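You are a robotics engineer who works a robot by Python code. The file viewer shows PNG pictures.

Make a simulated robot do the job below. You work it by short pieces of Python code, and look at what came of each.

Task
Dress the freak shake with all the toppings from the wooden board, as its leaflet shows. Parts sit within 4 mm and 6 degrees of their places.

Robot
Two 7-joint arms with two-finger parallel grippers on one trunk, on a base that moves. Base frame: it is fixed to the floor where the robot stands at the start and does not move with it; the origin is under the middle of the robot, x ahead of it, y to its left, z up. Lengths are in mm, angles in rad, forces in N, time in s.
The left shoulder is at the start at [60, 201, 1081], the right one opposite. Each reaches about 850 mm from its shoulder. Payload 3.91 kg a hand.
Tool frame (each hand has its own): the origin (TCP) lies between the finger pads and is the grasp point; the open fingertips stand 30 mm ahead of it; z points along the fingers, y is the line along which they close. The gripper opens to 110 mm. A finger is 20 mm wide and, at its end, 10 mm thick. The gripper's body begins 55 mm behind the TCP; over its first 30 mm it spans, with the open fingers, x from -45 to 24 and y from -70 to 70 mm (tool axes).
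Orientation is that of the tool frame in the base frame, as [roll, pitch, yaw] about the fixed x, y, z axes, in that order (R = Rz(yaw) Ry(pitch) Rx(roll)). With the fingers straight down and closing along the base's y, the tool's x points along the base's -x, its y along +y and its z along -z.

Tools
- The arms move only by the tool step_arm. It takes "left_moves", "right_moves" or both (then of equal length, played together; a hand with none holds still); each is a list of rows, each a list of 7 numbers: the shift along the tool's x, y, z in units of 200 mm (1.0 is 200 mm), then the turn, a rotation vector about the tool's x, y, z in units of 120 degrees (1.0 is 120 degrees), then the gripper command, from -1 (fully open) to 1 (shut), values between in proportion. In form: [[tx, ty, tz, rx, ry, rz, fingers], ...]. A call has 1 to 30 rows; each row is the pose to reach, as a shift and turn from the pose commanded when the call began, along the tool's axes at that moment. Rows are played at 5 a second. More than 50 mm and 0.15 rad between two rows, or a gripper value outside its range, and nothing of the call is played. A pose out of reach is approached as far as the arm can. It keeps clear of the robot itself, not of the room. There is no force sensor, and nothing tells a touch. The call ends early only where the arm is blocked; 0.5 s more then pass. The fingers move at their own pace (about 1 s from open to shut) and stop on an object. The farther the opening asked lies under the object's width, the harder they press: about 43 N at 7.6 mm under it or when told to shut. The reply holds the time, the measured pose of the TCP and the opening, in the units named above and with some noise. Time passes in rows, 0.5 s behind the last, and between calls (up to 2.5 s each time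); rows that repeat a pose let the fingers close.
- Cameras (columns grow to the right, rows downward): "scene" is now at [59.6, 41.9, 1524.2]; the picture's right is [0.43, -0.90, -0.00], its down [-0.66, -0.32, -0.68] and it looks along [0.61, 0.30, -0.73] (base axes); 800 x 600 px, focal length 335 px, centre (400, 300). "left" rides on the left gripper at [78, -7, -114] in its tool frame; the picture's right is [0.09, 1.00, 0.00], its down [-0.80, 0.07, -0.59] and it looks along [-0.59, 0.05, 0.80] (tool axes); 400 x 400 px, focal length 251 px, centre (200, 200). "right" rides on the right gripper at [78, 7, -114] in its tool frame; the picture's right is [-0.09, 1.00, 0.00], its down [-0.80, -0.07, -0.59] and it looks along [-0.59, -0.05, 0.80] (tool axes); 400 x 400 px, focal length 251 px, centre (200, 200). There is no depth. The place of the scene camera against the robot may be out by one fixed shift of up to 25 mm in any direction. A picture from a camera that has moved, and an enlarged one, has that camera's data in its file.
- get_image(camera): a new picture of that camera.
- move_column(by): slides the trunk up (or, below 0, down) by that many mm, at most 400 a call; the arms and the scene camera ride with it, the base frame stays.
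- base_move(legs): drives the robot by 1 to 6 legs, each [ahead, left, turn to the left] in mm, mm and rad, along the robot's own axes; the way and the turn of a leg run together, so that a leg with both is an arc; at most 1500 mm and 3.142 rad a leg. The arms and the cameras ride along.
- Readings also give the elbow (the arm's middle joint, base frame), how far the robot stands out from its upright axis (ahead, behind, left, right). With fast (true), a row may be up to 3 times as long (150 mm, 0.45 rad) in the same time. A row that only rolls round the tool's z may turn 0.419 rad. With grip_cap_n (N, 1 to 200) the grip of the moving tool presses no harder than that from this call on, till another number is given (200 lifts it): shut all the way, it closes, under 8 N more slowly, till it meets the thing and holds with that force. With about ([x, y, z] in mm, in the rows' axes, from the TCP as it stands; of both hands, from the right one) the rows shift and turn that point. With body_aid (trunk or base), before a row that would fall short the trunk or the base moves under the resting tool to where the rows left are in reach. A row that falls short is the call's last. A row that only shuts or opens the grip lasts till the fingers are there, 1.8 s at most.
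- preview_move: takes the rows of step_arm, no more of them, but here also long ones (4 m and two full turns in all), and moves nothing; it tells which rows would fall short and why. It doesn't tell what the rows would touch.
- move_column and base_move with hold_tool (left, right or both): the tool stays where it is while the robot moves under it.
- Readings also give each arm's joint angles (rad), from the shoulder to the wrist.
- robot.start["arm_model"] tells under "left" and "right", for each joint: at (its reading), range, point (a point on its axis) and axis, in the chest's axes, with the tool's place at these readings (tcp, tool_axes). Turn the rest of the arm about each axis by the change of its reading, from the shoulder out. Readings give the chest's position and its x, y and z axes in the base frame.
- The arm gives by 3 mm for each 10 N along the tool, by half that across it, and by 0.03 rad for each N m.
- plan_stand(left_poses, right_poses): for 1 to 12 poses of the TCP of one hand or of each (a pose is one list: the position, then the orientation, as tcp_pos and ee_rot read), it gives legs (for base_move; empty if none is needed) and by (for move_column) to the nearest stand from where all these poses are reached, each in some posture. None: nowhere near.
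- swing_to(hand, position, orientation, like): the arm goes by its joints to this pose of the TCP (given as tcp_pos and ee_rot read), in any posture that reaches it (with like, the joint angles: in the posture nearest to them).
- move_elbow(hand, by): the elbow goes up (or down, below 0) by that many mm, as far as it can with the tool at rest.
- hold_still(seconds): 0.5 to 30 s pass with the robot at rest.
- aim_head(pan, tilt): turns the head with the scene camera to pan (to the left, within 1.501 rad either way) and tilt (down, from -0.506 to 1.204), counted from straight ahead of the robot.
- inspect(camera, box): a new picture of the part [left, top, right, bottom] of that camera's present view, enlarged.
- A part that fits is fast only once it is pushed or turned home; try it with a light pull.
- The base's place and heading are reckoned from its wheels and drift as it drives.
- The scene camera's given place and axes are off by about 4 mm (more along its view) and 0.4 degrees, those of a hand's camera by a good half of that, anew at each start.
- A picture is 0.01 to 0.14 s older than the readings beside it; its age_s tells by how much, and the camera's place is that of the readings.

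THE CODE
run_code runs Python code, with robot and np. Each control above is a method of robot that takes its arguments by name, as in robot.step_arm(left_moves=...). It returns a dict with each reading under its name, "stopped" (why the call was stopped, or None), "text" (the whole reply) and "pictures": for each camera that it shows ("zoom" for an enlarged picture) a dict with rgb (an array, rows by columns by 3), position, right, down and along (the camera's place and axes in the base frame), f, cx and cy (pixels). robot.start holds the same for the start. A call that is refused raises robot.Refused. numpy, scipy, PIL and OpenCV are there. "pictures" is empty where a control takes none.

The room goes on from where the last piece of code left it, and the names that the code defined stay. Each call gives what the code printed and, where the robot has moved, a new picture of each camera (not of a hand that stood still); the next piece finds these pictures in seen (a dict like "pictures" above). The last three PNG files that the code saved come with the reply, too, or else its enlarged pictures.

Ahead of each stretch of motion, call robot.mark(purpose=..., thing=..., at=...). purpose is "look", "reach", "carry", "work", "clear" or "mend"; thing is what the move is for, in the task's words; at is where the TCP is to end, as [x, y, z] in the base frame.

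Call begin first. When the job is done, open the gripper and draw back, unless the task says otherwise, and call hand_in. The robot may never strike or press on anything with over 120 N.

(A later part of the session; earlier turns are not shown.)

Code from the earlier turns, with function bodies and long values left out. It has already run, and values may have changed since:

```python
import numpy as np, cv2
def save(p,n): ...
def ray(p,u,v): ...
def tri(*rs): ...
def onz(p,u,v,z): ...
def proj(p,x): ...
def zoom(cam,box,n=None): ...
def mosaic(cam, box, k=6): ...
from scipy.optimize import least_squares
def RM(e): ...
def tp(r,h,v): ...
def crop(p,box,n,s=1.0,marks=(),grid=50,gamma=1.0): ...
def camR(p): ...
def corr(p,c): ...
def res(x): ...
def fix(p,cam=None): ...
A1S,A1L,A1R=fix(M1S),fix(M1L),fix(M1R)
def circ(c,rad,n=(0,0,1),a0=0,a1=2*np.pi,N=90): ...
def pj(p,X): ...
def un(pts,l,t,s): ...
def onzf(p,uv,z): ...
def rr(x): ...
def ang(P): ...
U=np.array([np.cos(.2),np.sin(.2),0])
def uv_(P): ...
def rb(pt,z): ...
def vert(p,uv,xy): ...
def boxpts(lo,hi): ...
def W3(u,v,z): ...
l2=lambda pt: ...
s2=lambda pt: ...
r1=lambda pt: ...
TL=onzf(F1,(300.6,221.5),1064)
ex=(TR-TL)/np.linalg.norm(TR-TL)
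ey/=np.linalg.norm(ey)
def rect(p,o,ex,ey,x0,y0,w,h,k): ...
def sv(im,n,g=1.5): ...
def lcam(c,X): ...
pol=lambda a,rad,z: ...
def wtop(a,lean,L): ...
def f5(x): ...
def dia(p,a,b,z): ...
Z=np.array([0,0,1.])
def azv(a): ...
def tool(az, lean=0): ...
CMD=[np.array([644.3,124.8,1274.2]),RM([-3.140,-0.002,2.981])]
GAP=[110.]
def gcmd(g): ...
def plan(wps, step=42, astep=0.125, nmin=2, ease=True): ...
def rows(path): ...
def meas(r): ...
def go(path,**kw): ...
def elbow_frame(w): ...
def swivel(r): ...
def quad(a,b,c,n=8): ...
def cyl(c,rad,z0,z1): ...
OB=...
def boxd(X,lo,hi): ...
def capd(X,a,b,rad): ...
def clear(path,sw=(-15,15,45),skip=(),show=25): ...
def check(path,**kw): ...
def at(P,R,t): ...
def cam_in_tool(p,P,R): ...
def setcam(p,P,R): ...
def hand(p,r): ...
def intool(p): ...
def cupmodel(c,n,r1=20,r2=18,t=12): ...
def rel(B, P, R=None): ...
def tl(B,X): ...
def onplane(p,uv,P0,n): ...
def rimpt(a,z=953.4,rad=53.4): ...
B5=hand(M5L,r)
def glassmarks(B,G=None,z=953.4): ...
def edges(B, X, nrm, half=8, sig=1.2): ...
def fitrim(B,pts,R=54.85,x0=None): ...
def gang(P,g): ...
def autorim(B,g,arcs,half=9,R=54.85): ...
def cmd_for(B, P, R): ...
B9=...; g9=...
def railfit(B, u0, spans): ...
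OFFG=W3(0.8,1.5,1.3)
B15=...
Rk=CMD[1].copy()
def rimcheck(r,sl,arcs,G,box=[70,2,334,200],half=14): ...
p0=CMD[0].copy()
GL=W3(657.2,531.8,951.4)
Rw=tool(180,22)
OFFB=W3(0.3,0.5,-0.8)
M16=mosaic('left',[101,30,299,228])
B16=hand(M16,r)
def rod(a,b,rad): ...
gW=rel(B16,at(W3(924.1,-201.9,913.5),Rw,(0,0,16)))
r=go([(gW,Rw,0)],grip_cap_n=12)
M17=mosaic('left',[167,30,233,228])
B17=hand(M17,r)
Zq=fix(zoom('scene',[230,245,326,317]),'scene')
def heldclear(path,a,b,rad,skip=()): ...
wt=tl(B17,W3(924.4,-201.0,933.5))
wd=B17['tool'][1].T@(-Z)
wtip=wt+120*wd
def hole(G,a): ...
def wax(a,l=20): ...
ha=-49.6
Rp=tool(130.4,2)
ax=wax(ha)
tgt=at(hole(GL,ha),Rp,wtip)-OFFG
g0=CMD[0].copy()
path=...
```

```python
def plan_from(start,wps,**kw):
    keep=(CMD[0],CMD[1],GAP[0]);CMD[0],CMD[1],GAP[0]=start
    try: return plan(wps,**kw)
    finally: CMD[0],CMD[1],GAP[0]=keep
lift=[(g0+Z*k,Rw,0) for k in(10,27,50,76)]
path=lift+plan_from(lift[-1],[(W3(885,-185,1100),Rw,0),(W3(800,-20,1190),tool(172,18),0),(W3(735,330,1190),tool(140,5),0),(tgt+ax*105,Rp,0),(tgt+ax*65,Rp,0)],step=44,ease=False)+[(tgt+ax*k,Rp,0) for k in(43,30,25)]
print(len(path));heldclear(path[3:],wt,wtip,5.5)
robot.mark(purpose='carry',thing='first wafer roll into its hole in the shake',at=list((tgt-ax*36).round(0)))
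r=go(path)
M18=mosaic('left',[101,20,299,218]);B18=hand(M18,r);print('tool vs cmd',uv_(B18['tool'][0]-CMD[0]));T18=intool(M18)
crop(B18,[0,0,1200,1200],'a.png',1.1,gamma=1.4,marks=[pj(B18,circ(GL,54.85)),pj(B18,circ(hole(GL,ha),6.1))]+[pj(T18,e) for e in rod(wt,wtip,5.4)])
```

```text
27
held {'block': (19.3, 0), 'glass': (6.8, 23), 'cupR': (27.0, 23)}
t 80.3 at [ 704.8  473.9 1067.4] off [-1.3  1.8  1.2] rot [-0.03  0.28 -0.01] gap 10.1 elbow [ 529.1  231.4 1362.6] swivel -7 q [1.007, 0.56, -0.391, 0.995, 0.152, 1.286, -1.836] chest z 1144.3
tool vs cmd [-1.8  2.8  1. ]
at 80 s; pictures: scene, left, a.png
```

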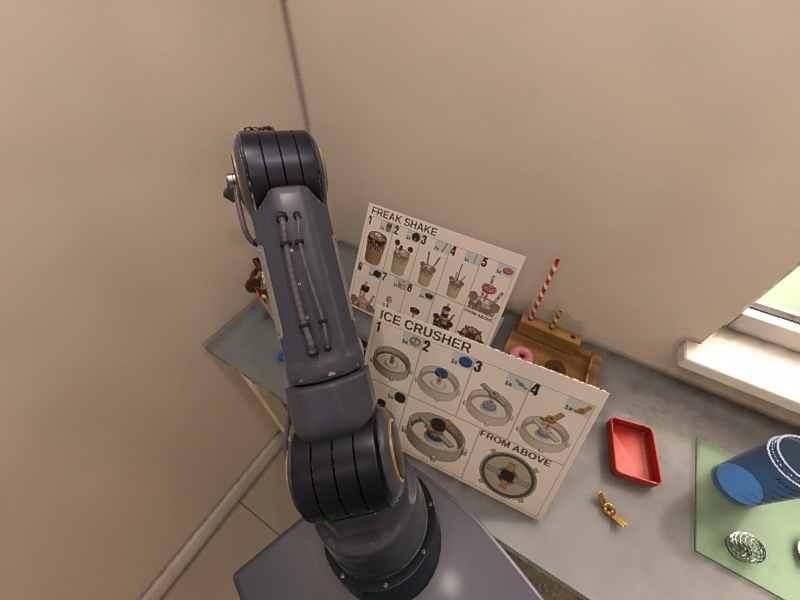

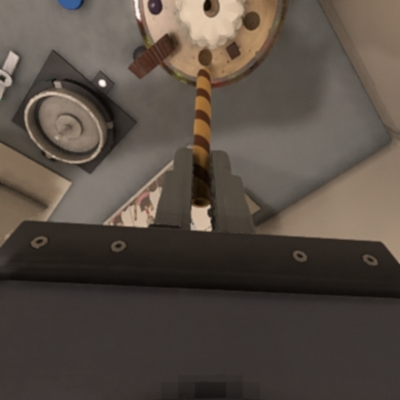

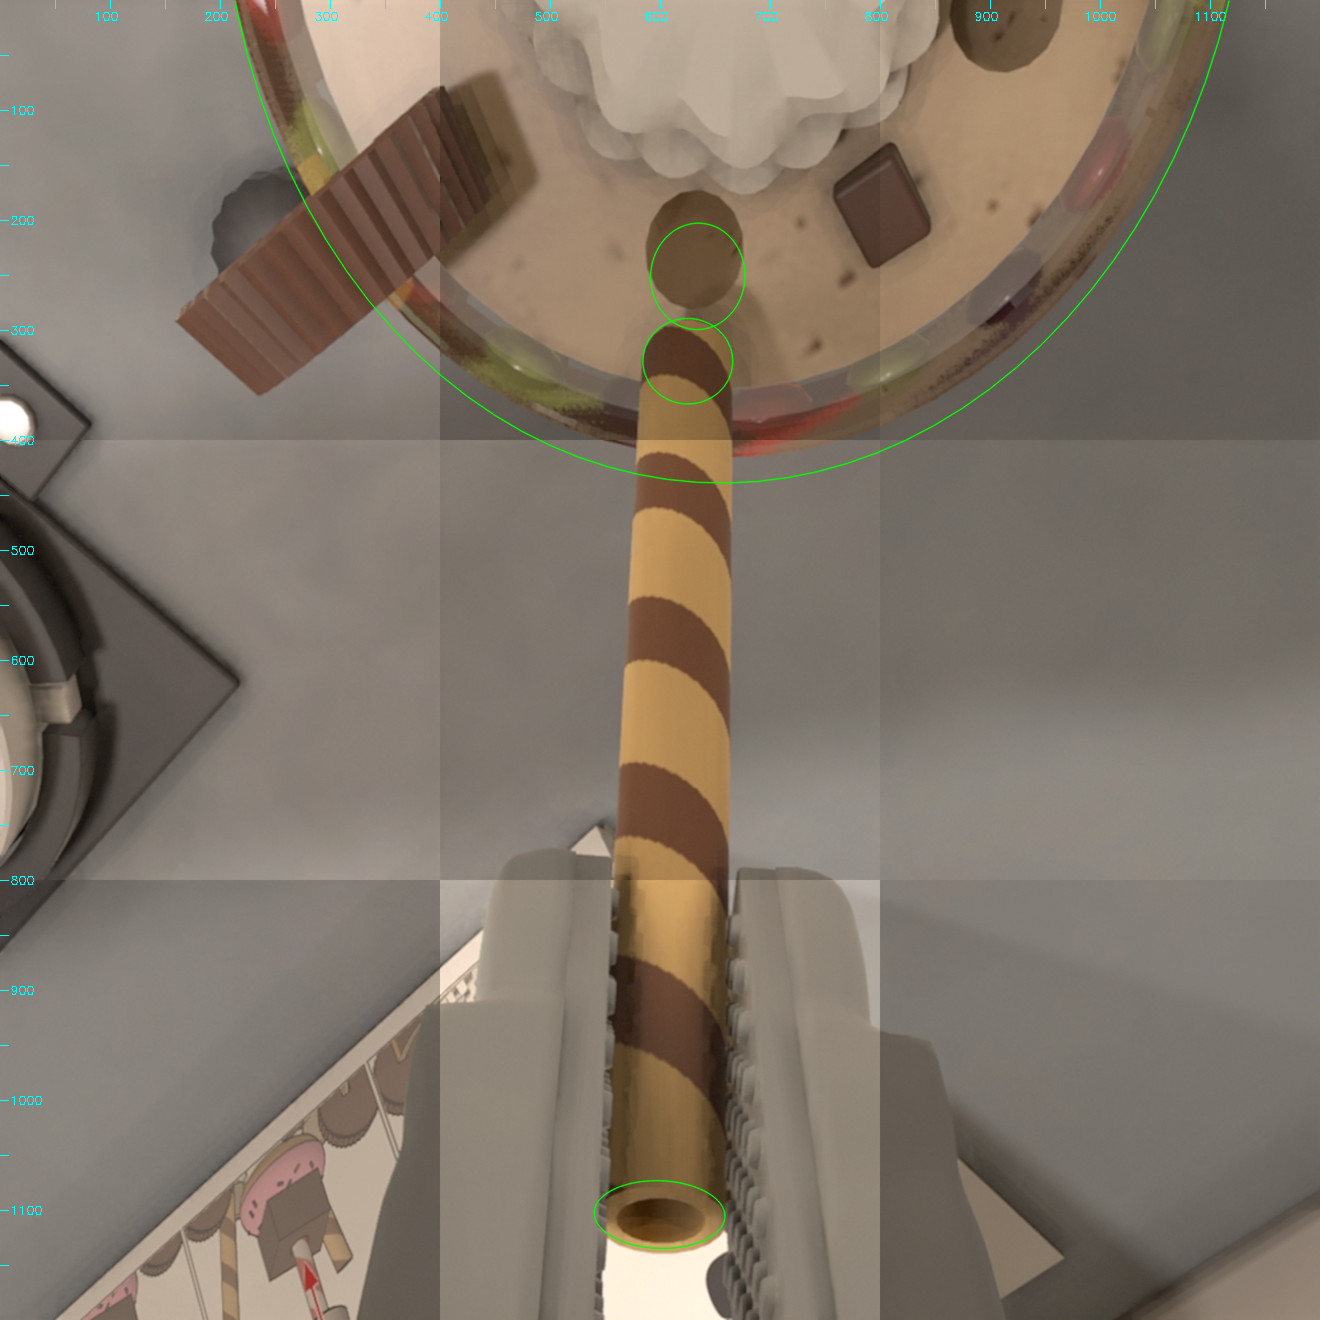

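```python
def normals(X,c):
    t=np.gradient(X,axis=0);n=np.c_[t[:,1],-t[:,0]];n/=np.linalg.norm(n,axis=1)[:,None];return n*np.sign(((X-c)*n).sum(1))[:,None]
def edges_pts(B,X,n,half,sig=1.2):
    # as edges(), on a cut-out for speed
    lo=np.maximum(X.min(0)-half-12,0).astype(int);hi=(X.max(0)+half+12).astype(int)
    E=edges(dict(rgb=B['rgb'][lo[1]:hi[1],lo[0]:hi[0]]),X-lo,n,half,sig);E[:,:2]+=lo;return E[np.isfinite(E[:,0])]
def fithole(B,c,a,ra=6.4,rb=6.0,arc=(0,360),half=8,free=True):
    # ellipse in the level plane through c, long axis at azimuth a
    x=np.r_[c[:2],ra,rb];e1,e2=azv(a),azv(a+90)
    for it in range(2):
        t=np.radians(np.arange(*arc,4));C=np.r_[x[:2],c[2]];X=pj(B,C+np.outer(np.cos(t)*x[2],e1)+np.outer(np.sin(t)*x[3],e2))
        E=edges_pts(B,X,normals(X,proj(B,C)),half);Q=np.array([onzf(B,e[:2],c[2]) for e in E])
        def f(y):
            D=Q-np.r_[y[:2],c[2]];return np.r_[(np.hypot(D@e1/y[2],D@e2/y[3])-1)*6,(y[2:]-[ra,rb])*(0.01 if free else 30)]
        s=least_squares(f,x,loss='cauchy',f_scale=.15);x=s.x;half=4
    return np.r_[x[:2],c[2]],x[2:].round(2),np.median(abs(s.fun)).round(3)
def sil(B,a,b,rad,ts):
    d=(b-a)/np.linalg.norm(b-a);out=[]
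    v=a-B['position'];v-=d*(v@d);D=np.linalg.norm(v);v/=D;w=np.cross(d,v);s=rad/D
    for sg in(1,-1): out.append(pj(B,[a+d*t+rad*(sg*w*np.sqrt(1-s*s)-v*s) for t in ts]))
    return out
def fitrod(B,a,b,rad,t0,t1,half=7):
    ts=np.linspace(t0,t1,90);Ls=sil(B,a,b,rad,ts);N=[]
    for X,Y in zip(Ls,Ls[::-1]):
        t=X[-1]-X[0];n=np.array([t[1],-t[0]])/np.linalg.norm(t);h=half
        for it in range(2):
            E=edges_pts(B,X,np.tile(n,(len(X),1)),h);s_=(E[:,:2]-X[0])@t/(t@t);o=(E[:,:2]-X[0])@n
            f=least_squares(lambda y:o-y[0]-y[1]*s_,[np.median(o),0],loss='cauchy',f_scale=.4);X=X+np.outer(f.x[0]+f.x[1]*((X-X[0])@t/(t@t)),n);h=3
        nn=np.cross(ray(B,*X[0])[1],ray(B,*X[-1])[1]);nn/=np.linalg.norm(nn);nn*=np.sign(nn@(a-B['position']));N.append(nn)
    d=np.cross(*N);d/=np.linalg.norm(d);d*=np.sign(d@(b-a))
    p=B['position']+np.linalg.solve(np.array([N[0],N[1],d]),[rad,rad,(a-B['position'])@d])
    return p,d
g=autorim(B18,GL+3*azv(130),[(235,250),(280,298),(325,385)],half=14)
hc,hr,e=fithole(B18,hole(g,ha),ha);print('hole',uv_(hc),gang(hc,g),hr,e)
for n,Bx,gx,a,arc in[('B9',B9,g9,30.4,(-120,100)),('B5',B5,W3(657.8,532,951.9),30.4,(-120,100)),('B15',B15,W3(656.3,531.4,951.8),ha,(-40,130))]:
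    h_,r_,e=fithole(Bx,hole(gx,a),a,arc=arc,free=False);print(n,gang(h_,gx),e)
for rad in(5.4,5.5):
    p,d=fitrod(T18,wt,wtip,rad,42,112);print(rad,p,d,np.degrees(np.arctan2(d[0],d[2])),p+120*d)
crop(B18,[520,140,760,420],'a.png',4,gamma=1.5,marks=[pj(B18,circ(hc,6.1)),pj(T18,circ(p+120*d,5.5,d))]+sil(T18,p,p+120*d,5.5,[50,120]))
```

```text
rim [654.7 534.  952.1] n 62 mad 0.025
hole [677.  507.5 934.4] (-50.0, 34.6) [6.63 6.21] 0.034
B9 (30.2, 35.0) 0.082
B5 (30.2, 35.0) 0.08
B15 (-49.2, 34.6) 0.041
5.4 [-8.257  0.271 -1.905] [ 0.4   -0.007  0.917] 23.57256150409716 [ 39.731  -0.616 108.079]
5.5 [-10.99    0.501  -0.655] [ 0.412 -0.008  0.911] 24.31464018636814 [ 38.418  -0.518 108.697]
at 80 s; pictures: a.png
```

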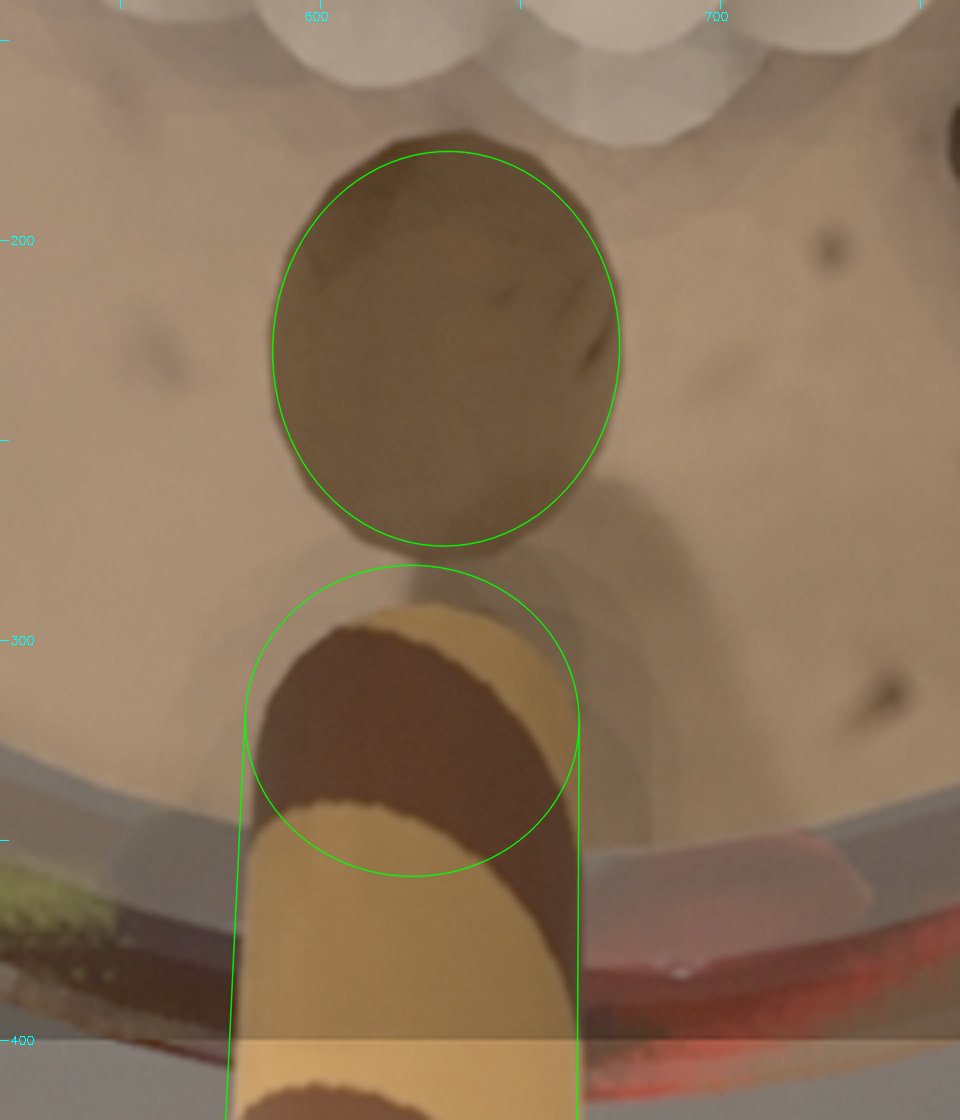

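```python
for t0,t1 in[(40,100),(40,90),(45,105),(38,108)]:
    p,d=fitrod(T18,wt,wtip,5.4,t0,t1);print(t0,t1,p,np.degrees(np.arctan2(d[0],d[2])).round(2),p+120*d)
p,d=fitrod(T18,wt,wtip,5.4,40,100)
def widths(B,p,d,rad,ts):
    Ls=sil(B,p,p+d,rad,ts);o=[]
    for X in Ls:
        E=edges(B,X,np.tile([1.,0],(len(X),1)),9);o.append(E[:,0]-X[:,0])
    return np.array(o)
ts=np.arange(36,122,4.);print(ts);print(widths(T18,p,d,5.4,ts).round(1))
crop(B18,[540,260,720,480],'a.png',5,gamma=1.5,marks=[pj(T18,circ(p+L*d,rr_,d)) for L,rr_ in[(120,4),(114,5.4)]])
sv(rect(A1S,TL,ex,ey,205,35,48,28,20),'b.png')
```

```text
40 100 [-7.308 -0.003 -2.316] 21.79 [ 37.237  -0.115 109.11 ]
40 90 [-7.773  0.284 -2.116] 23.43 [ 39.949  -0.769 107.982]
45 105 [-9.212  0.169 -1.425] 25.29 [ 42.058  -0.528 107.069]
38 108 [-9.546  0.188 -1.243] 25.85 [ 42.766  -0.582 106.752]
[ 36.  40.  44.  48.  52.  56.  60.  64.  68.  72.  76.  80.  84.  88.  92.  96. 100. 104. 108. 112. 116. 120.]
[[ 1.8 -5.   1.5  1.  -0.8 -1.  -0.5 -1.   0.8  1.2  2.2 -1.  -1.2 -0.8  0.2  1.   1.  -1.2 -1.2 -1.2 -0.5 -0.5]
 [ 0.2  0.  -5.2 -0.5  0.2 -1.  -8.5 -0.5 -4.5  1.   1.  -0.2 -6.5 -0.5 -3.8  1.   0.8  0.8 -4.5 -0.5 -2.8 -8.5]]
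at 80 s; pictures: a.png, b.png
```

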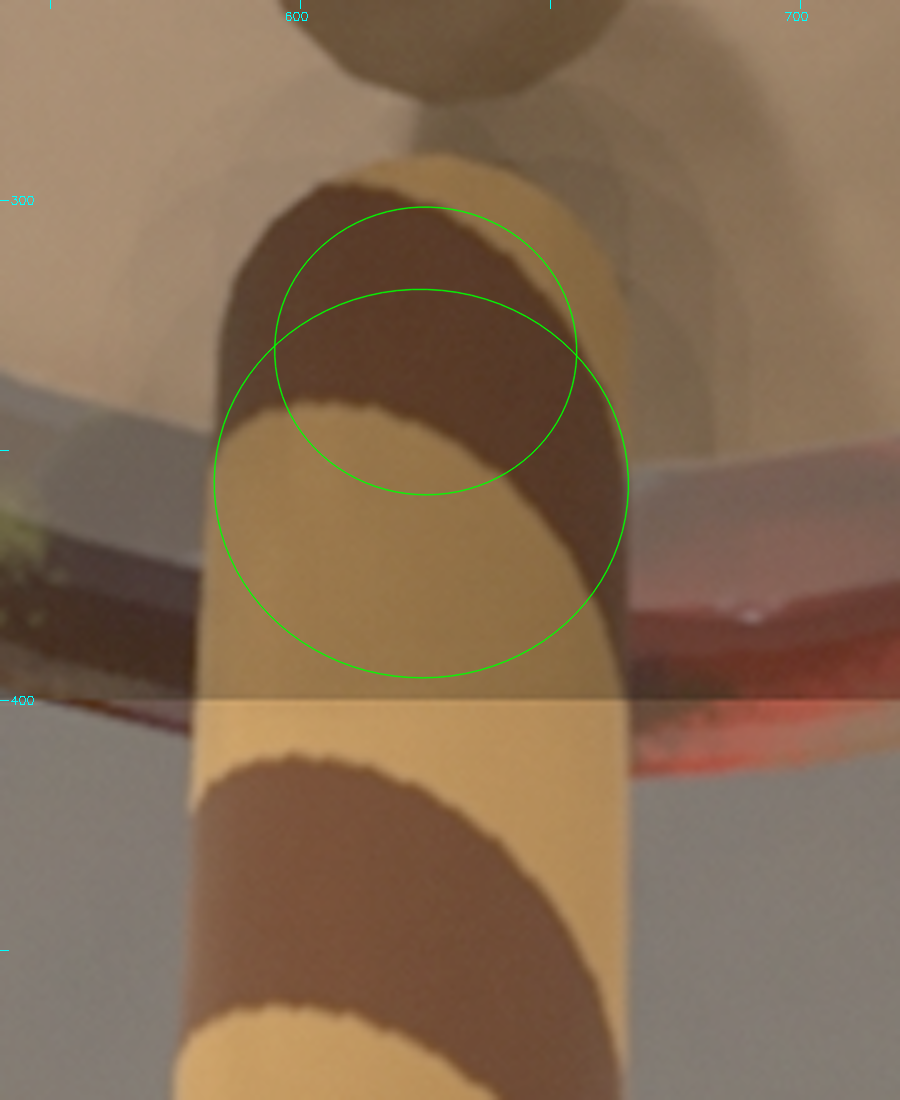

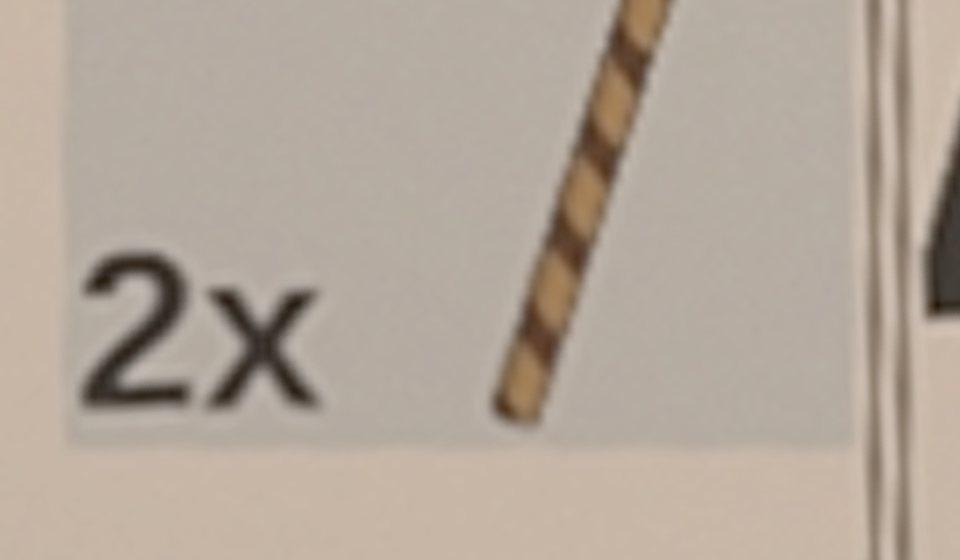

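```python
wtip=wt+119.6*wd
def tipvs(B,hc,ax,tip,d):
    P,R=B['tool'];e=P+R@tip-hc;h=e@ax;lat=e-h*ax;a=R@d
    print('tip: along',h.round(2),'off (u,v,z)',uv_(lat*10)/10,'|',np.linalg.norm(lat).round(2),'tilt deg',np.degrees(np.linalg.norm(np.cross(a,ax))).round(2));return h,lat
def seehole(r,G,a,arcs,box=[134,2,266,134]):
    B=hand(mosaic('left',[101,2,299,134]),r);g=autorim(B,G,arcs,half=16);return B,g
ha=-49.8;ax=wax(ha,20.2)
h,lat=tipvs(B18,hc,ax,wtip,wd);HOFF=hc-g;Rk=CMD[1].copy();arcs=[(235,248),(281,296),(326,385)]
p0=CMD[0].copy();p1=p0-lat-ax*(h-6)
r=go([(p0-lat*.7-ax*(h-6)*.4,Rk,0),(p0-lat-ax*(h-6)*.8,Rk,0),(p1,Rk,0)])
B,g=seehole(r,g,ha,arcs);h,lat=tipvs(B,g+HOFF,ax,wtip,wd);T=intool(B)
def ell(c,a,ra=6.63,rb=6.21): t=np.linspace(0,2*np.pi,60);return c+np.outer(np.cos(t)*ra,azv(a))+np.outer(np.sin(t)*rb,azv(a+90))
c=proj(T,wtip);crop(B,[c[0]-130,c[1]-130,c[0]+130,c[1]+110],'a.png',4,gamma=1.5,marks=[pj(B,ell(g+HOFF,ha)),pj(T,circ(wtip,5.4,wd))])
```

```text
tip: along 24.49 off (u,v,z) [-0.2  -0.32 -0.04] | 0.38 tilt deg 0.12
t 81.3 at [ 702.   476.9 1050. ] off [-0.1 -0.4  1.1] rot [ 0.03  0.28 -0.01] gap 10.1 elbow [ 533.7  238.7 1355.2] swivel -7 q [1.026, 0.583, -0.386, 1.005, 0.161, 1.253, -1.852] chest z 1144.3
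rim [655.2 532.3 952.4] n 59 mad 0.031
tip: along 6.96 off (u,v,z) [ 0.67  0.01 -0.16] | 0.68 tilt deg 0.19
at 81 s; pictures: scene, left, a.png
```

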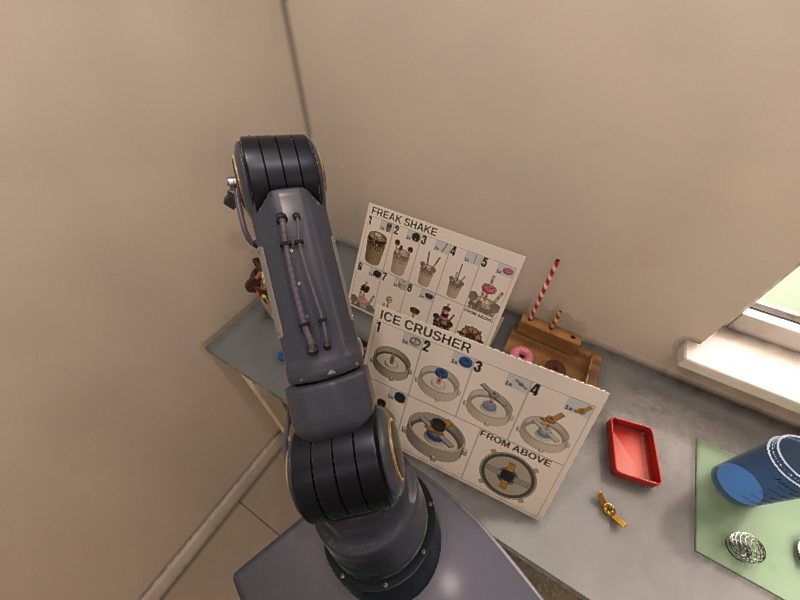

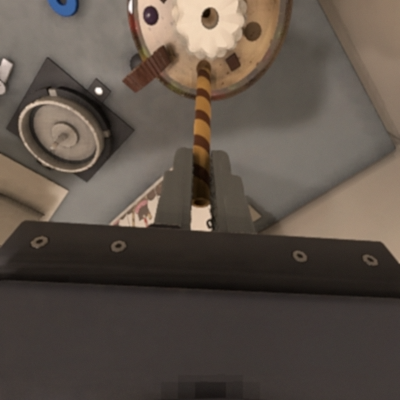

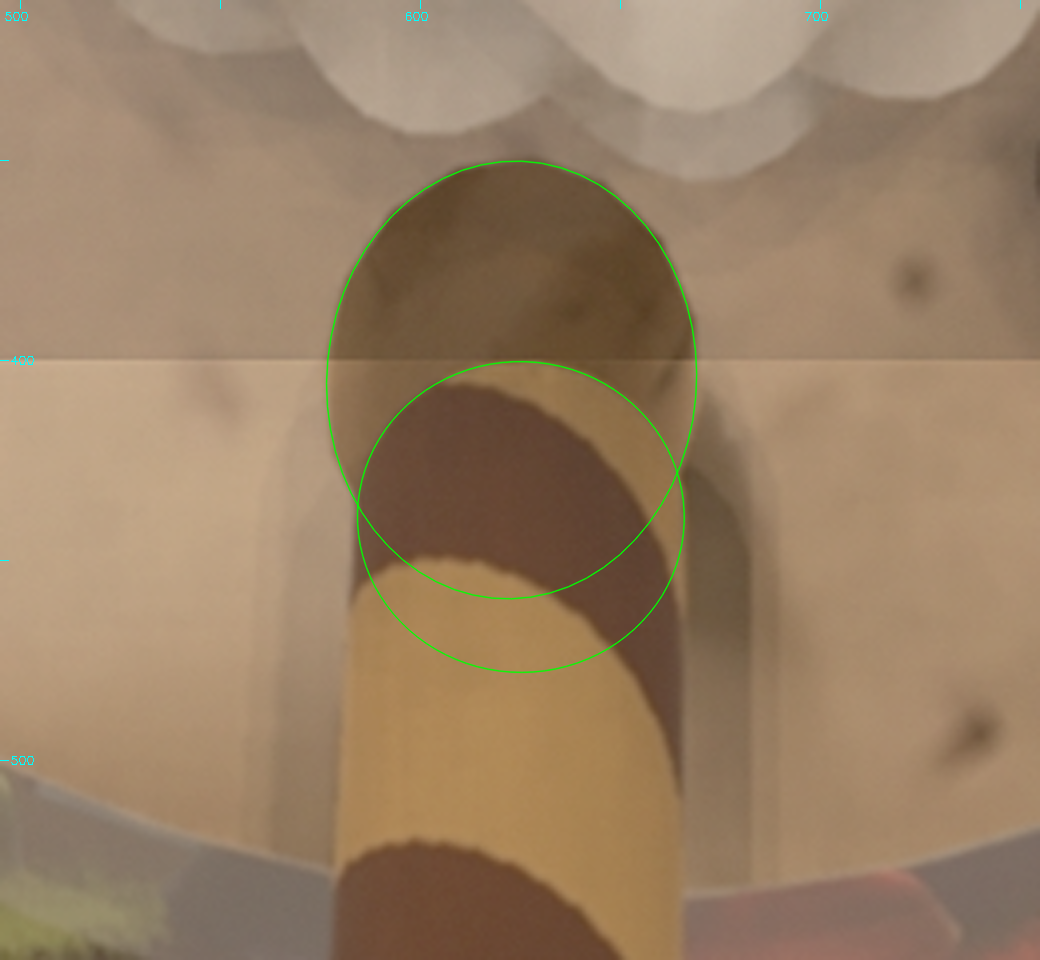

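```python
p0=CMD[0]-lat*.85
r=go([(p0-ax*(h-k),Rk,0) for k in(4,1,-2)])
B,g=seehole(r,g,ha,arcs);h,lat=tipvs(B,g+HOFF,ax,wtip,wd);T=intool(B)
c=proj(T,wtip);crop(B,[c[0]-130,c[1]-130,c[0]+130,c[1]+110],'a.png',4,gamma=1.5,marks=[pj(B,ell(g+HOFF,ha)),pj(T,circ(wtip,5.4,wd))])
```

```text
t 82.4 at [ 700.1  481.  1042.6] off [0.5 1.4 2. ] rot [ 0.03  0.28 -0.01] gap 10.1 elbow [ 531.9  241.6 1353.4] swivel -7 q [1.038, 0.593, -0.382, 1.014, 0.166, 1.236, -1.862] chest z 1144.3
rim [656.  533.1 951.6] n 59 mad 0.025
tip: along -2.37 off (u,v,z) [-0.2   0.24  0.12] | 0.33 tilt deg 0.17
at 82 s; pictures: scene, left, a.png
```

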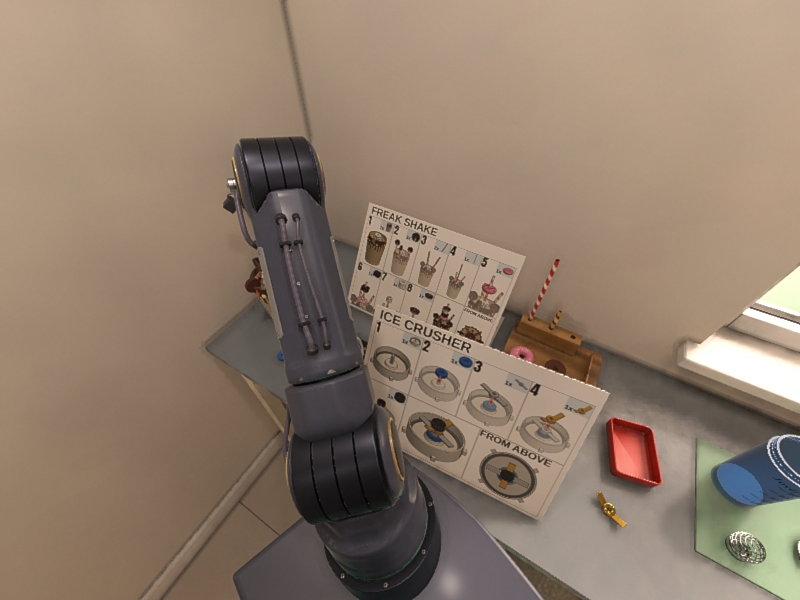

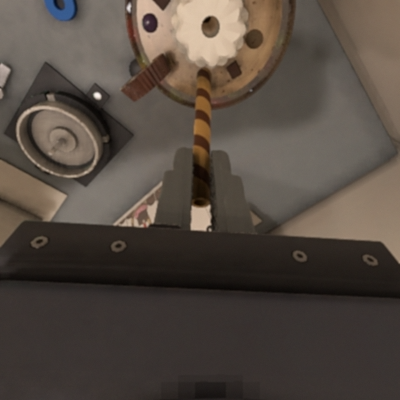

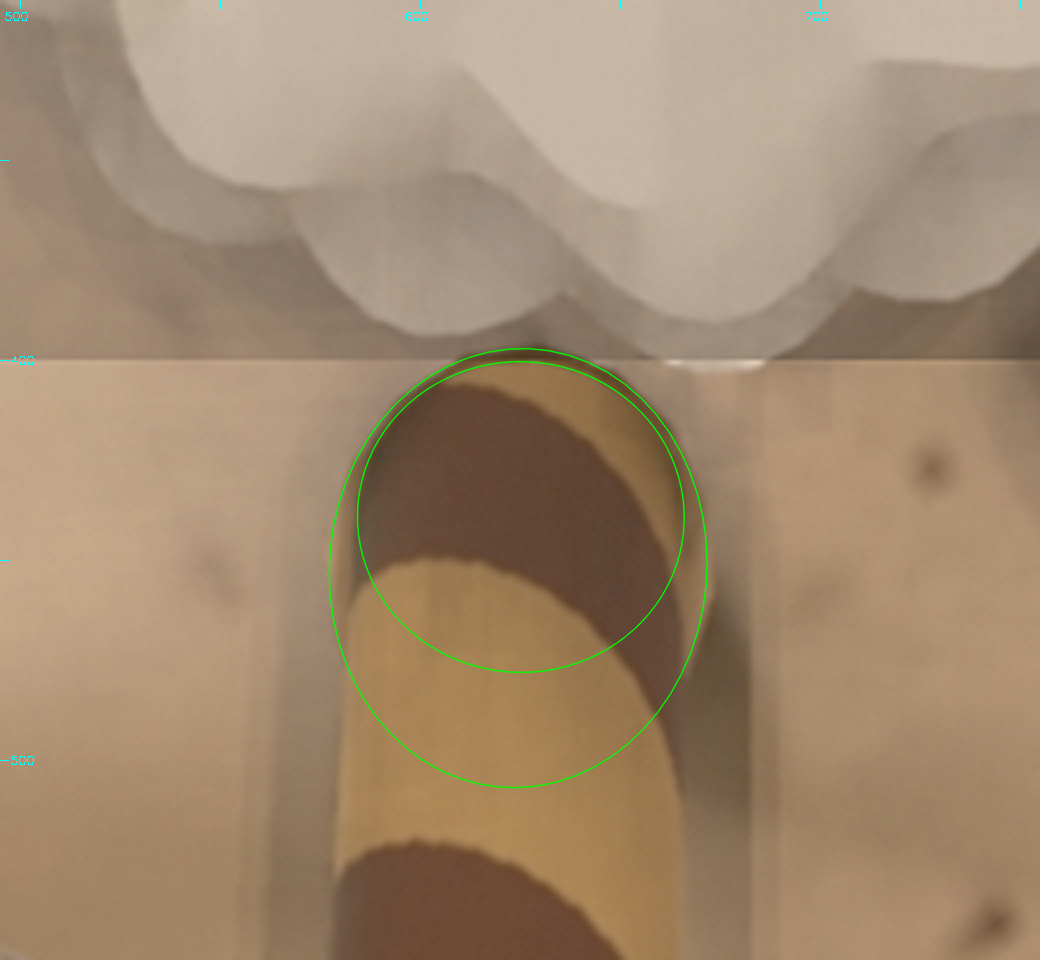

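```python
p0=CMD[0]-lat*.5
r=go([(p0-ax*(h-k),Rk,0) for k in(-9,-17,-25,-32,-37,-40)])
arcs=[(225,245),(283,294),(328,395)]
def seehole(r,G,a,arcs): B=hand(mosaic('left',[70,2,334,200]),r);g=autorim(B,G,arcs,half=16);return B,g
B,g=seehole(r,g,ha,arcs);h,lat=tipvs(B,g+HOFF,ax,wtip,wd);T=intool(B)
crop(B,[200,0,1400,1200],'a.png',1,gamma=1.5,marks=[pj(B,ell(g+HOFF,ha)),pj(B,circ(g,54.85))]+sil(T,wt,wtip,5.4,[0,80]))
```

```text
t 84.0 at [ 691.1  490.  1005.2] off [-0.2  0.5 -0. ] rot [ 0.03  0.28 -0.01] gap 10.1 elbow [ 534.8  251.8 1337.4] swivel -7 q [1.08, 0.646, -0.368, 1.026, 0.185, 1.168, -1.895] chest z 1144.3
rim [655.2 533.  951. ] n 67 mad 0.031
tip: along -39.62 off (u,v,z) [ 0.3  -0.17 -0.12] | 0.36 tilt deg 0.2
at 84 s; pictures: scene, left, a.png
```

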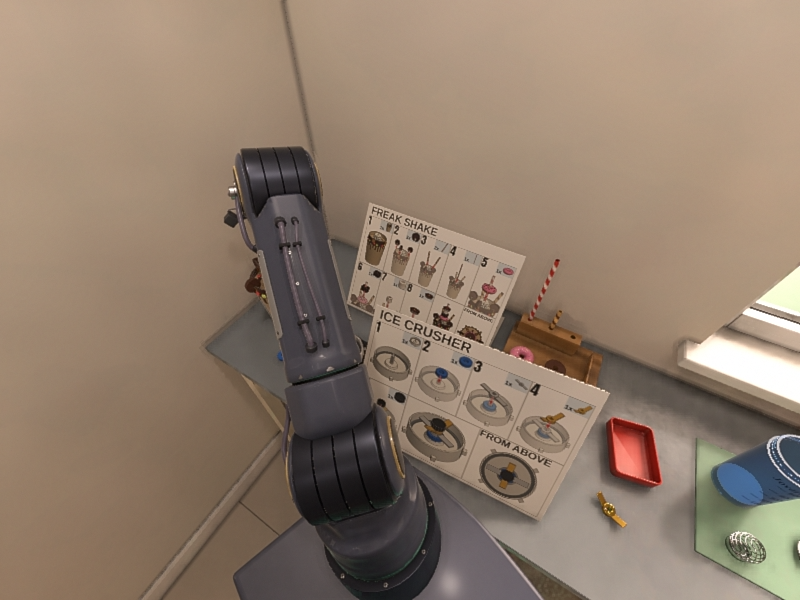

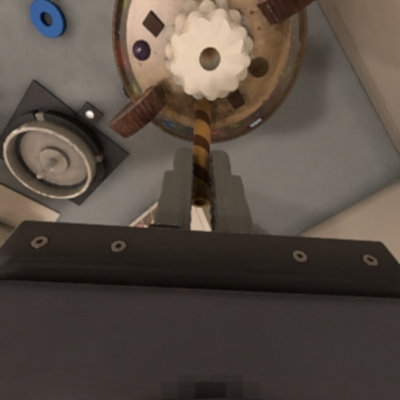

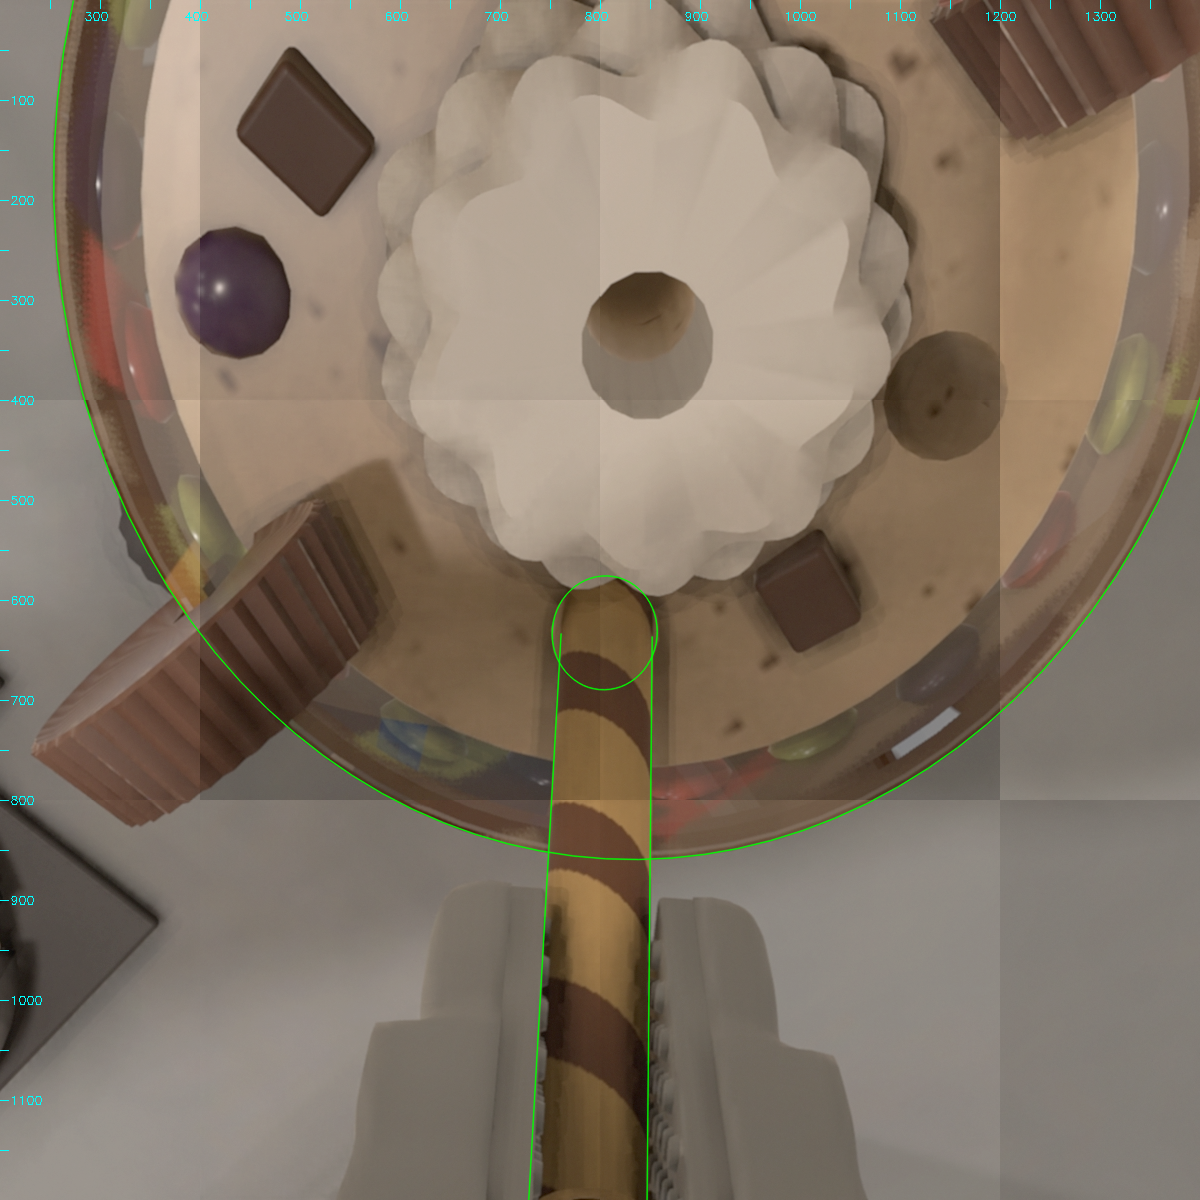

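```python
Bprev=B;h0=h
r=go([(CMD[0]-ax*2.5,Rk,0)])
B,g=seehole(r,g,ha,arcs);h,lat=tipvs(B,g+HOFF,ax,wtip,wd)
sv(np.hstack([Bprev['rgb'][560:1200,680:930],B['rgb'][560:1200,680:930]]).repeat(2,0).repeat(2,1),'a.png')
```

```text
t 84.5 at [ 692.2  491.2 1006.6] off [1.4 1.1 3.7] rot [-0.03  0.28 -0.01] gap 10.1 elbow [ 534.8  251.8 1337.4] swivel -7 q [1.082, 0.648, -0.368, 1.028, 0.187, 1.164, -1.897] chest z 1144.3
rim [655.  533.6 952.6] n 67 mad 0.036
tip: along -40.82 off (u,v,z) [ 0.33  0.07 -0.06] | 0.35 tilt deg 0.13
at 85 s; pictures: scene, a.png
```

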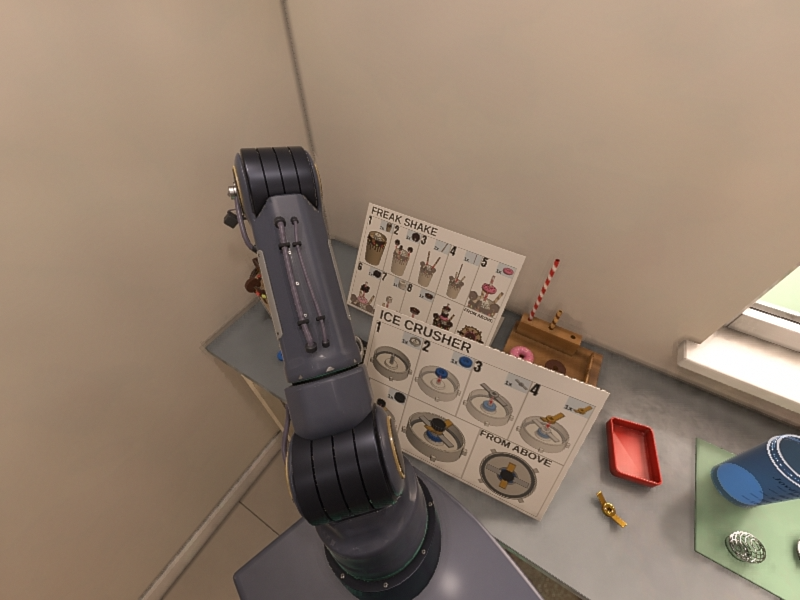

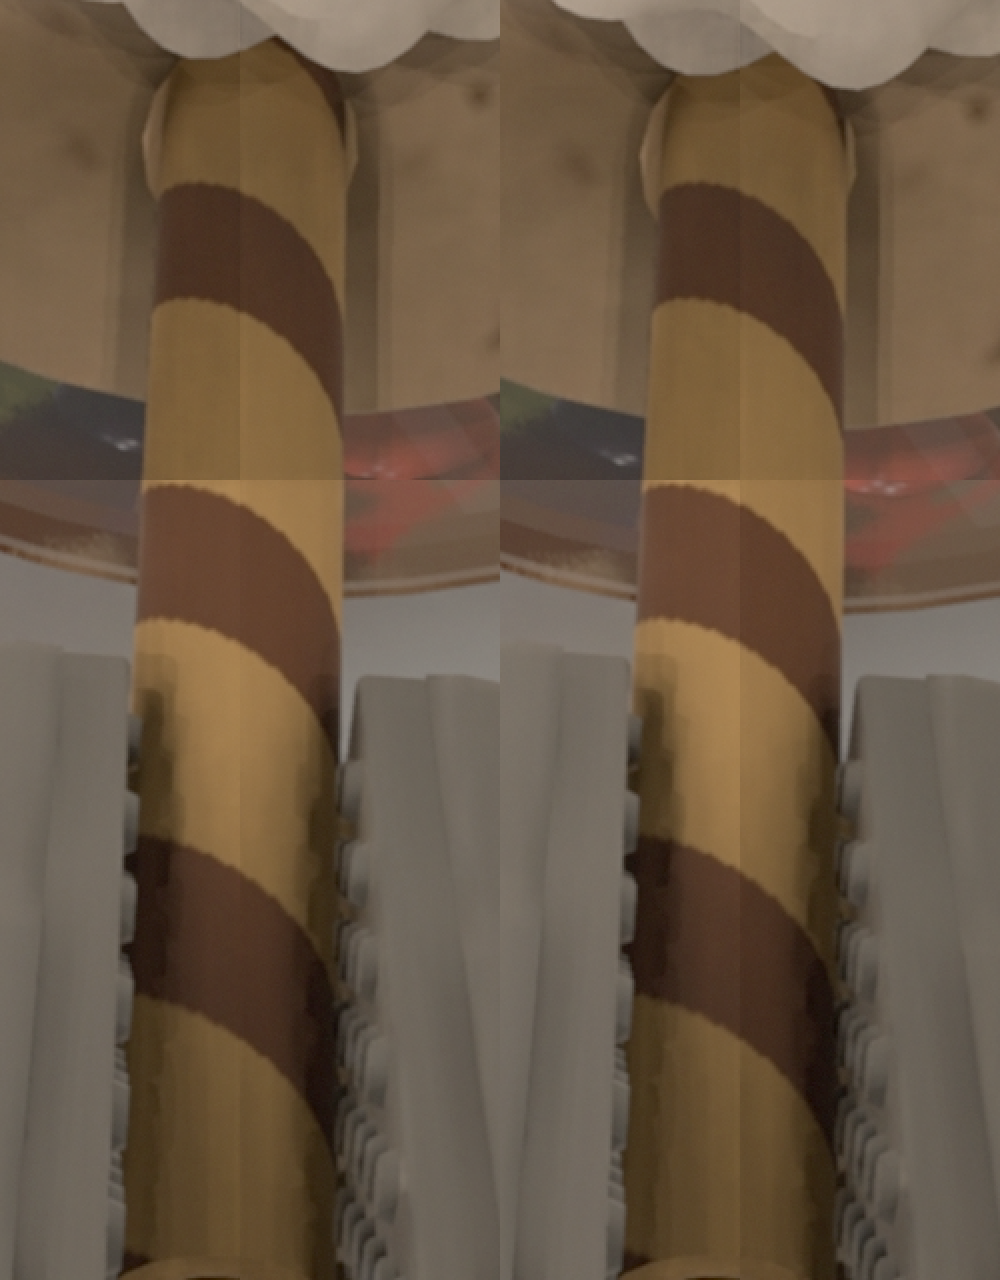

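```python
p0=CMD[0].copy()
robot.mark(purpose='clear',thing='first wafer roll',at=list((p0+ax*50).round(0)))
r=go([(p0+ax*1,Rk,26)])
GL=W3(656.3,532.8,951.6)
OB['wafR']=np.vstack([circ(hole(GL,ha)+wax(ha,21)*k,5.5,wax(ha),N=10) for k in range(0,82,4)])
Rw=tool(215,30);OFFB=W3(0,1.0,0.5)
gW=at(W3(924.2,-147.5,915.5),Rw,(0,0,16))-OFFB
path=plan([(p0+ax*48,Rk,26),(W3(735,340,1130),tool(145,6),26),(W3(800,-60,1130),tool(200,24),26),(gW+Z*90+azv(215)*30,Rw,26),(gW+Z*40+azv(215)*3,Rw,26)],step=45)
check(path+[(gW,Rw,26)],show=35)
```

```text
t 85.9 at [ 692.   491.3 1006.5] off [1.  1.5 2.7] rot [ 0.03  0.11 -0.06] gap 25.9 elbow [ 534.3  255.4 1335.6] swivel -7 q [1.086, 0.649, -0.367, 1.023, 0.188, 1.169, -1.901] chest z 1144.3
rows 23 wrist reach 569 {'block/finger': (33.9, 22), 'straw/finger': (23.8, 22), 'straw/body': (31.3, 22), 'w1/finger': (6.0, 22), 'glass/finger': (32.7, 0), 'cupR/finger': (22.8, 0), 'wafR/finger': (6.8, 0)}
every row is in reach
at 86 s; pictures: scene, left
```

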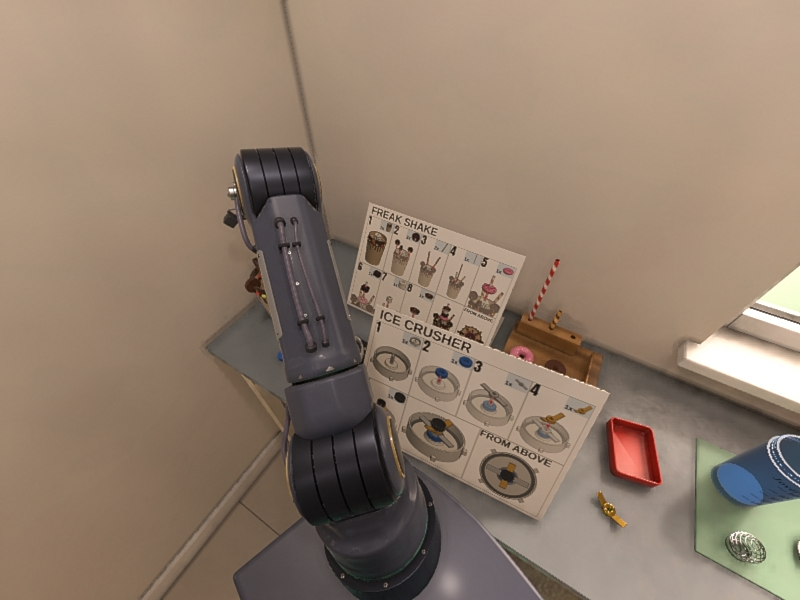

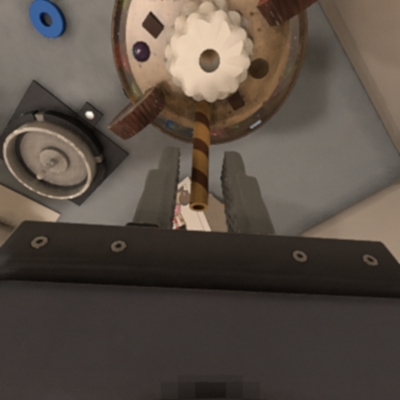

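```python
path=plan([(p0+ax*48,Rk,26),(W3(735,340,1130),tool(145,6),26),(W3(800,-60,1130),tool(200,24),26),(gW+Z*90+azv(215)*30,Rw,26),(gW+Z*40+azv(215)*3,Rw,26),(gW,Rw,26)],step=45)
robot.mark(purpose='reach',thing='second wafer roll',at=list(gW.round(0)))
r=go(path)
M19=mosaic('left',[134,30,266,228]);B19=hand(M19,r);print(uv_(B19['tool'][0]-CMD[0]))
crop(B19,[0,200,800,1200],'a.png',1.1,gamma=1.3,marks=[pj(B19,e) for v in(-147.5,) for e in rod(W3(924.2,v,864),W3(924.2,v,933.5),5.4)]+[proj(B19,tl(dict(tool=(np.zeros(3),np.eye(3))),B19['tool'][0]+B19['tool'][1]@np.array([-9,0,0.4])))])
Zq=fix(zoom('scene',[230,235,326,307]),'scene');crop(Zq,[0,0,800,600],'b.png',1.3,gamma=1.4,grid=0)
```

```text
t 91.5 at [ 917.4 -149.   929.3] off [-0.3  4.1  0.4] rot [ 0.1  -0.08 -0.18] gap 25.9 elbow [ 624.9  -84.9 1306.5] swivel 4 q [-0.25, 1.133, -0.304, 1.185, -0.798, 0.78, 1.632] chest z 1145.4
[-0.6  2.7  0.3]
at 92 s; pictures: scene, left, a.png, b.png
```

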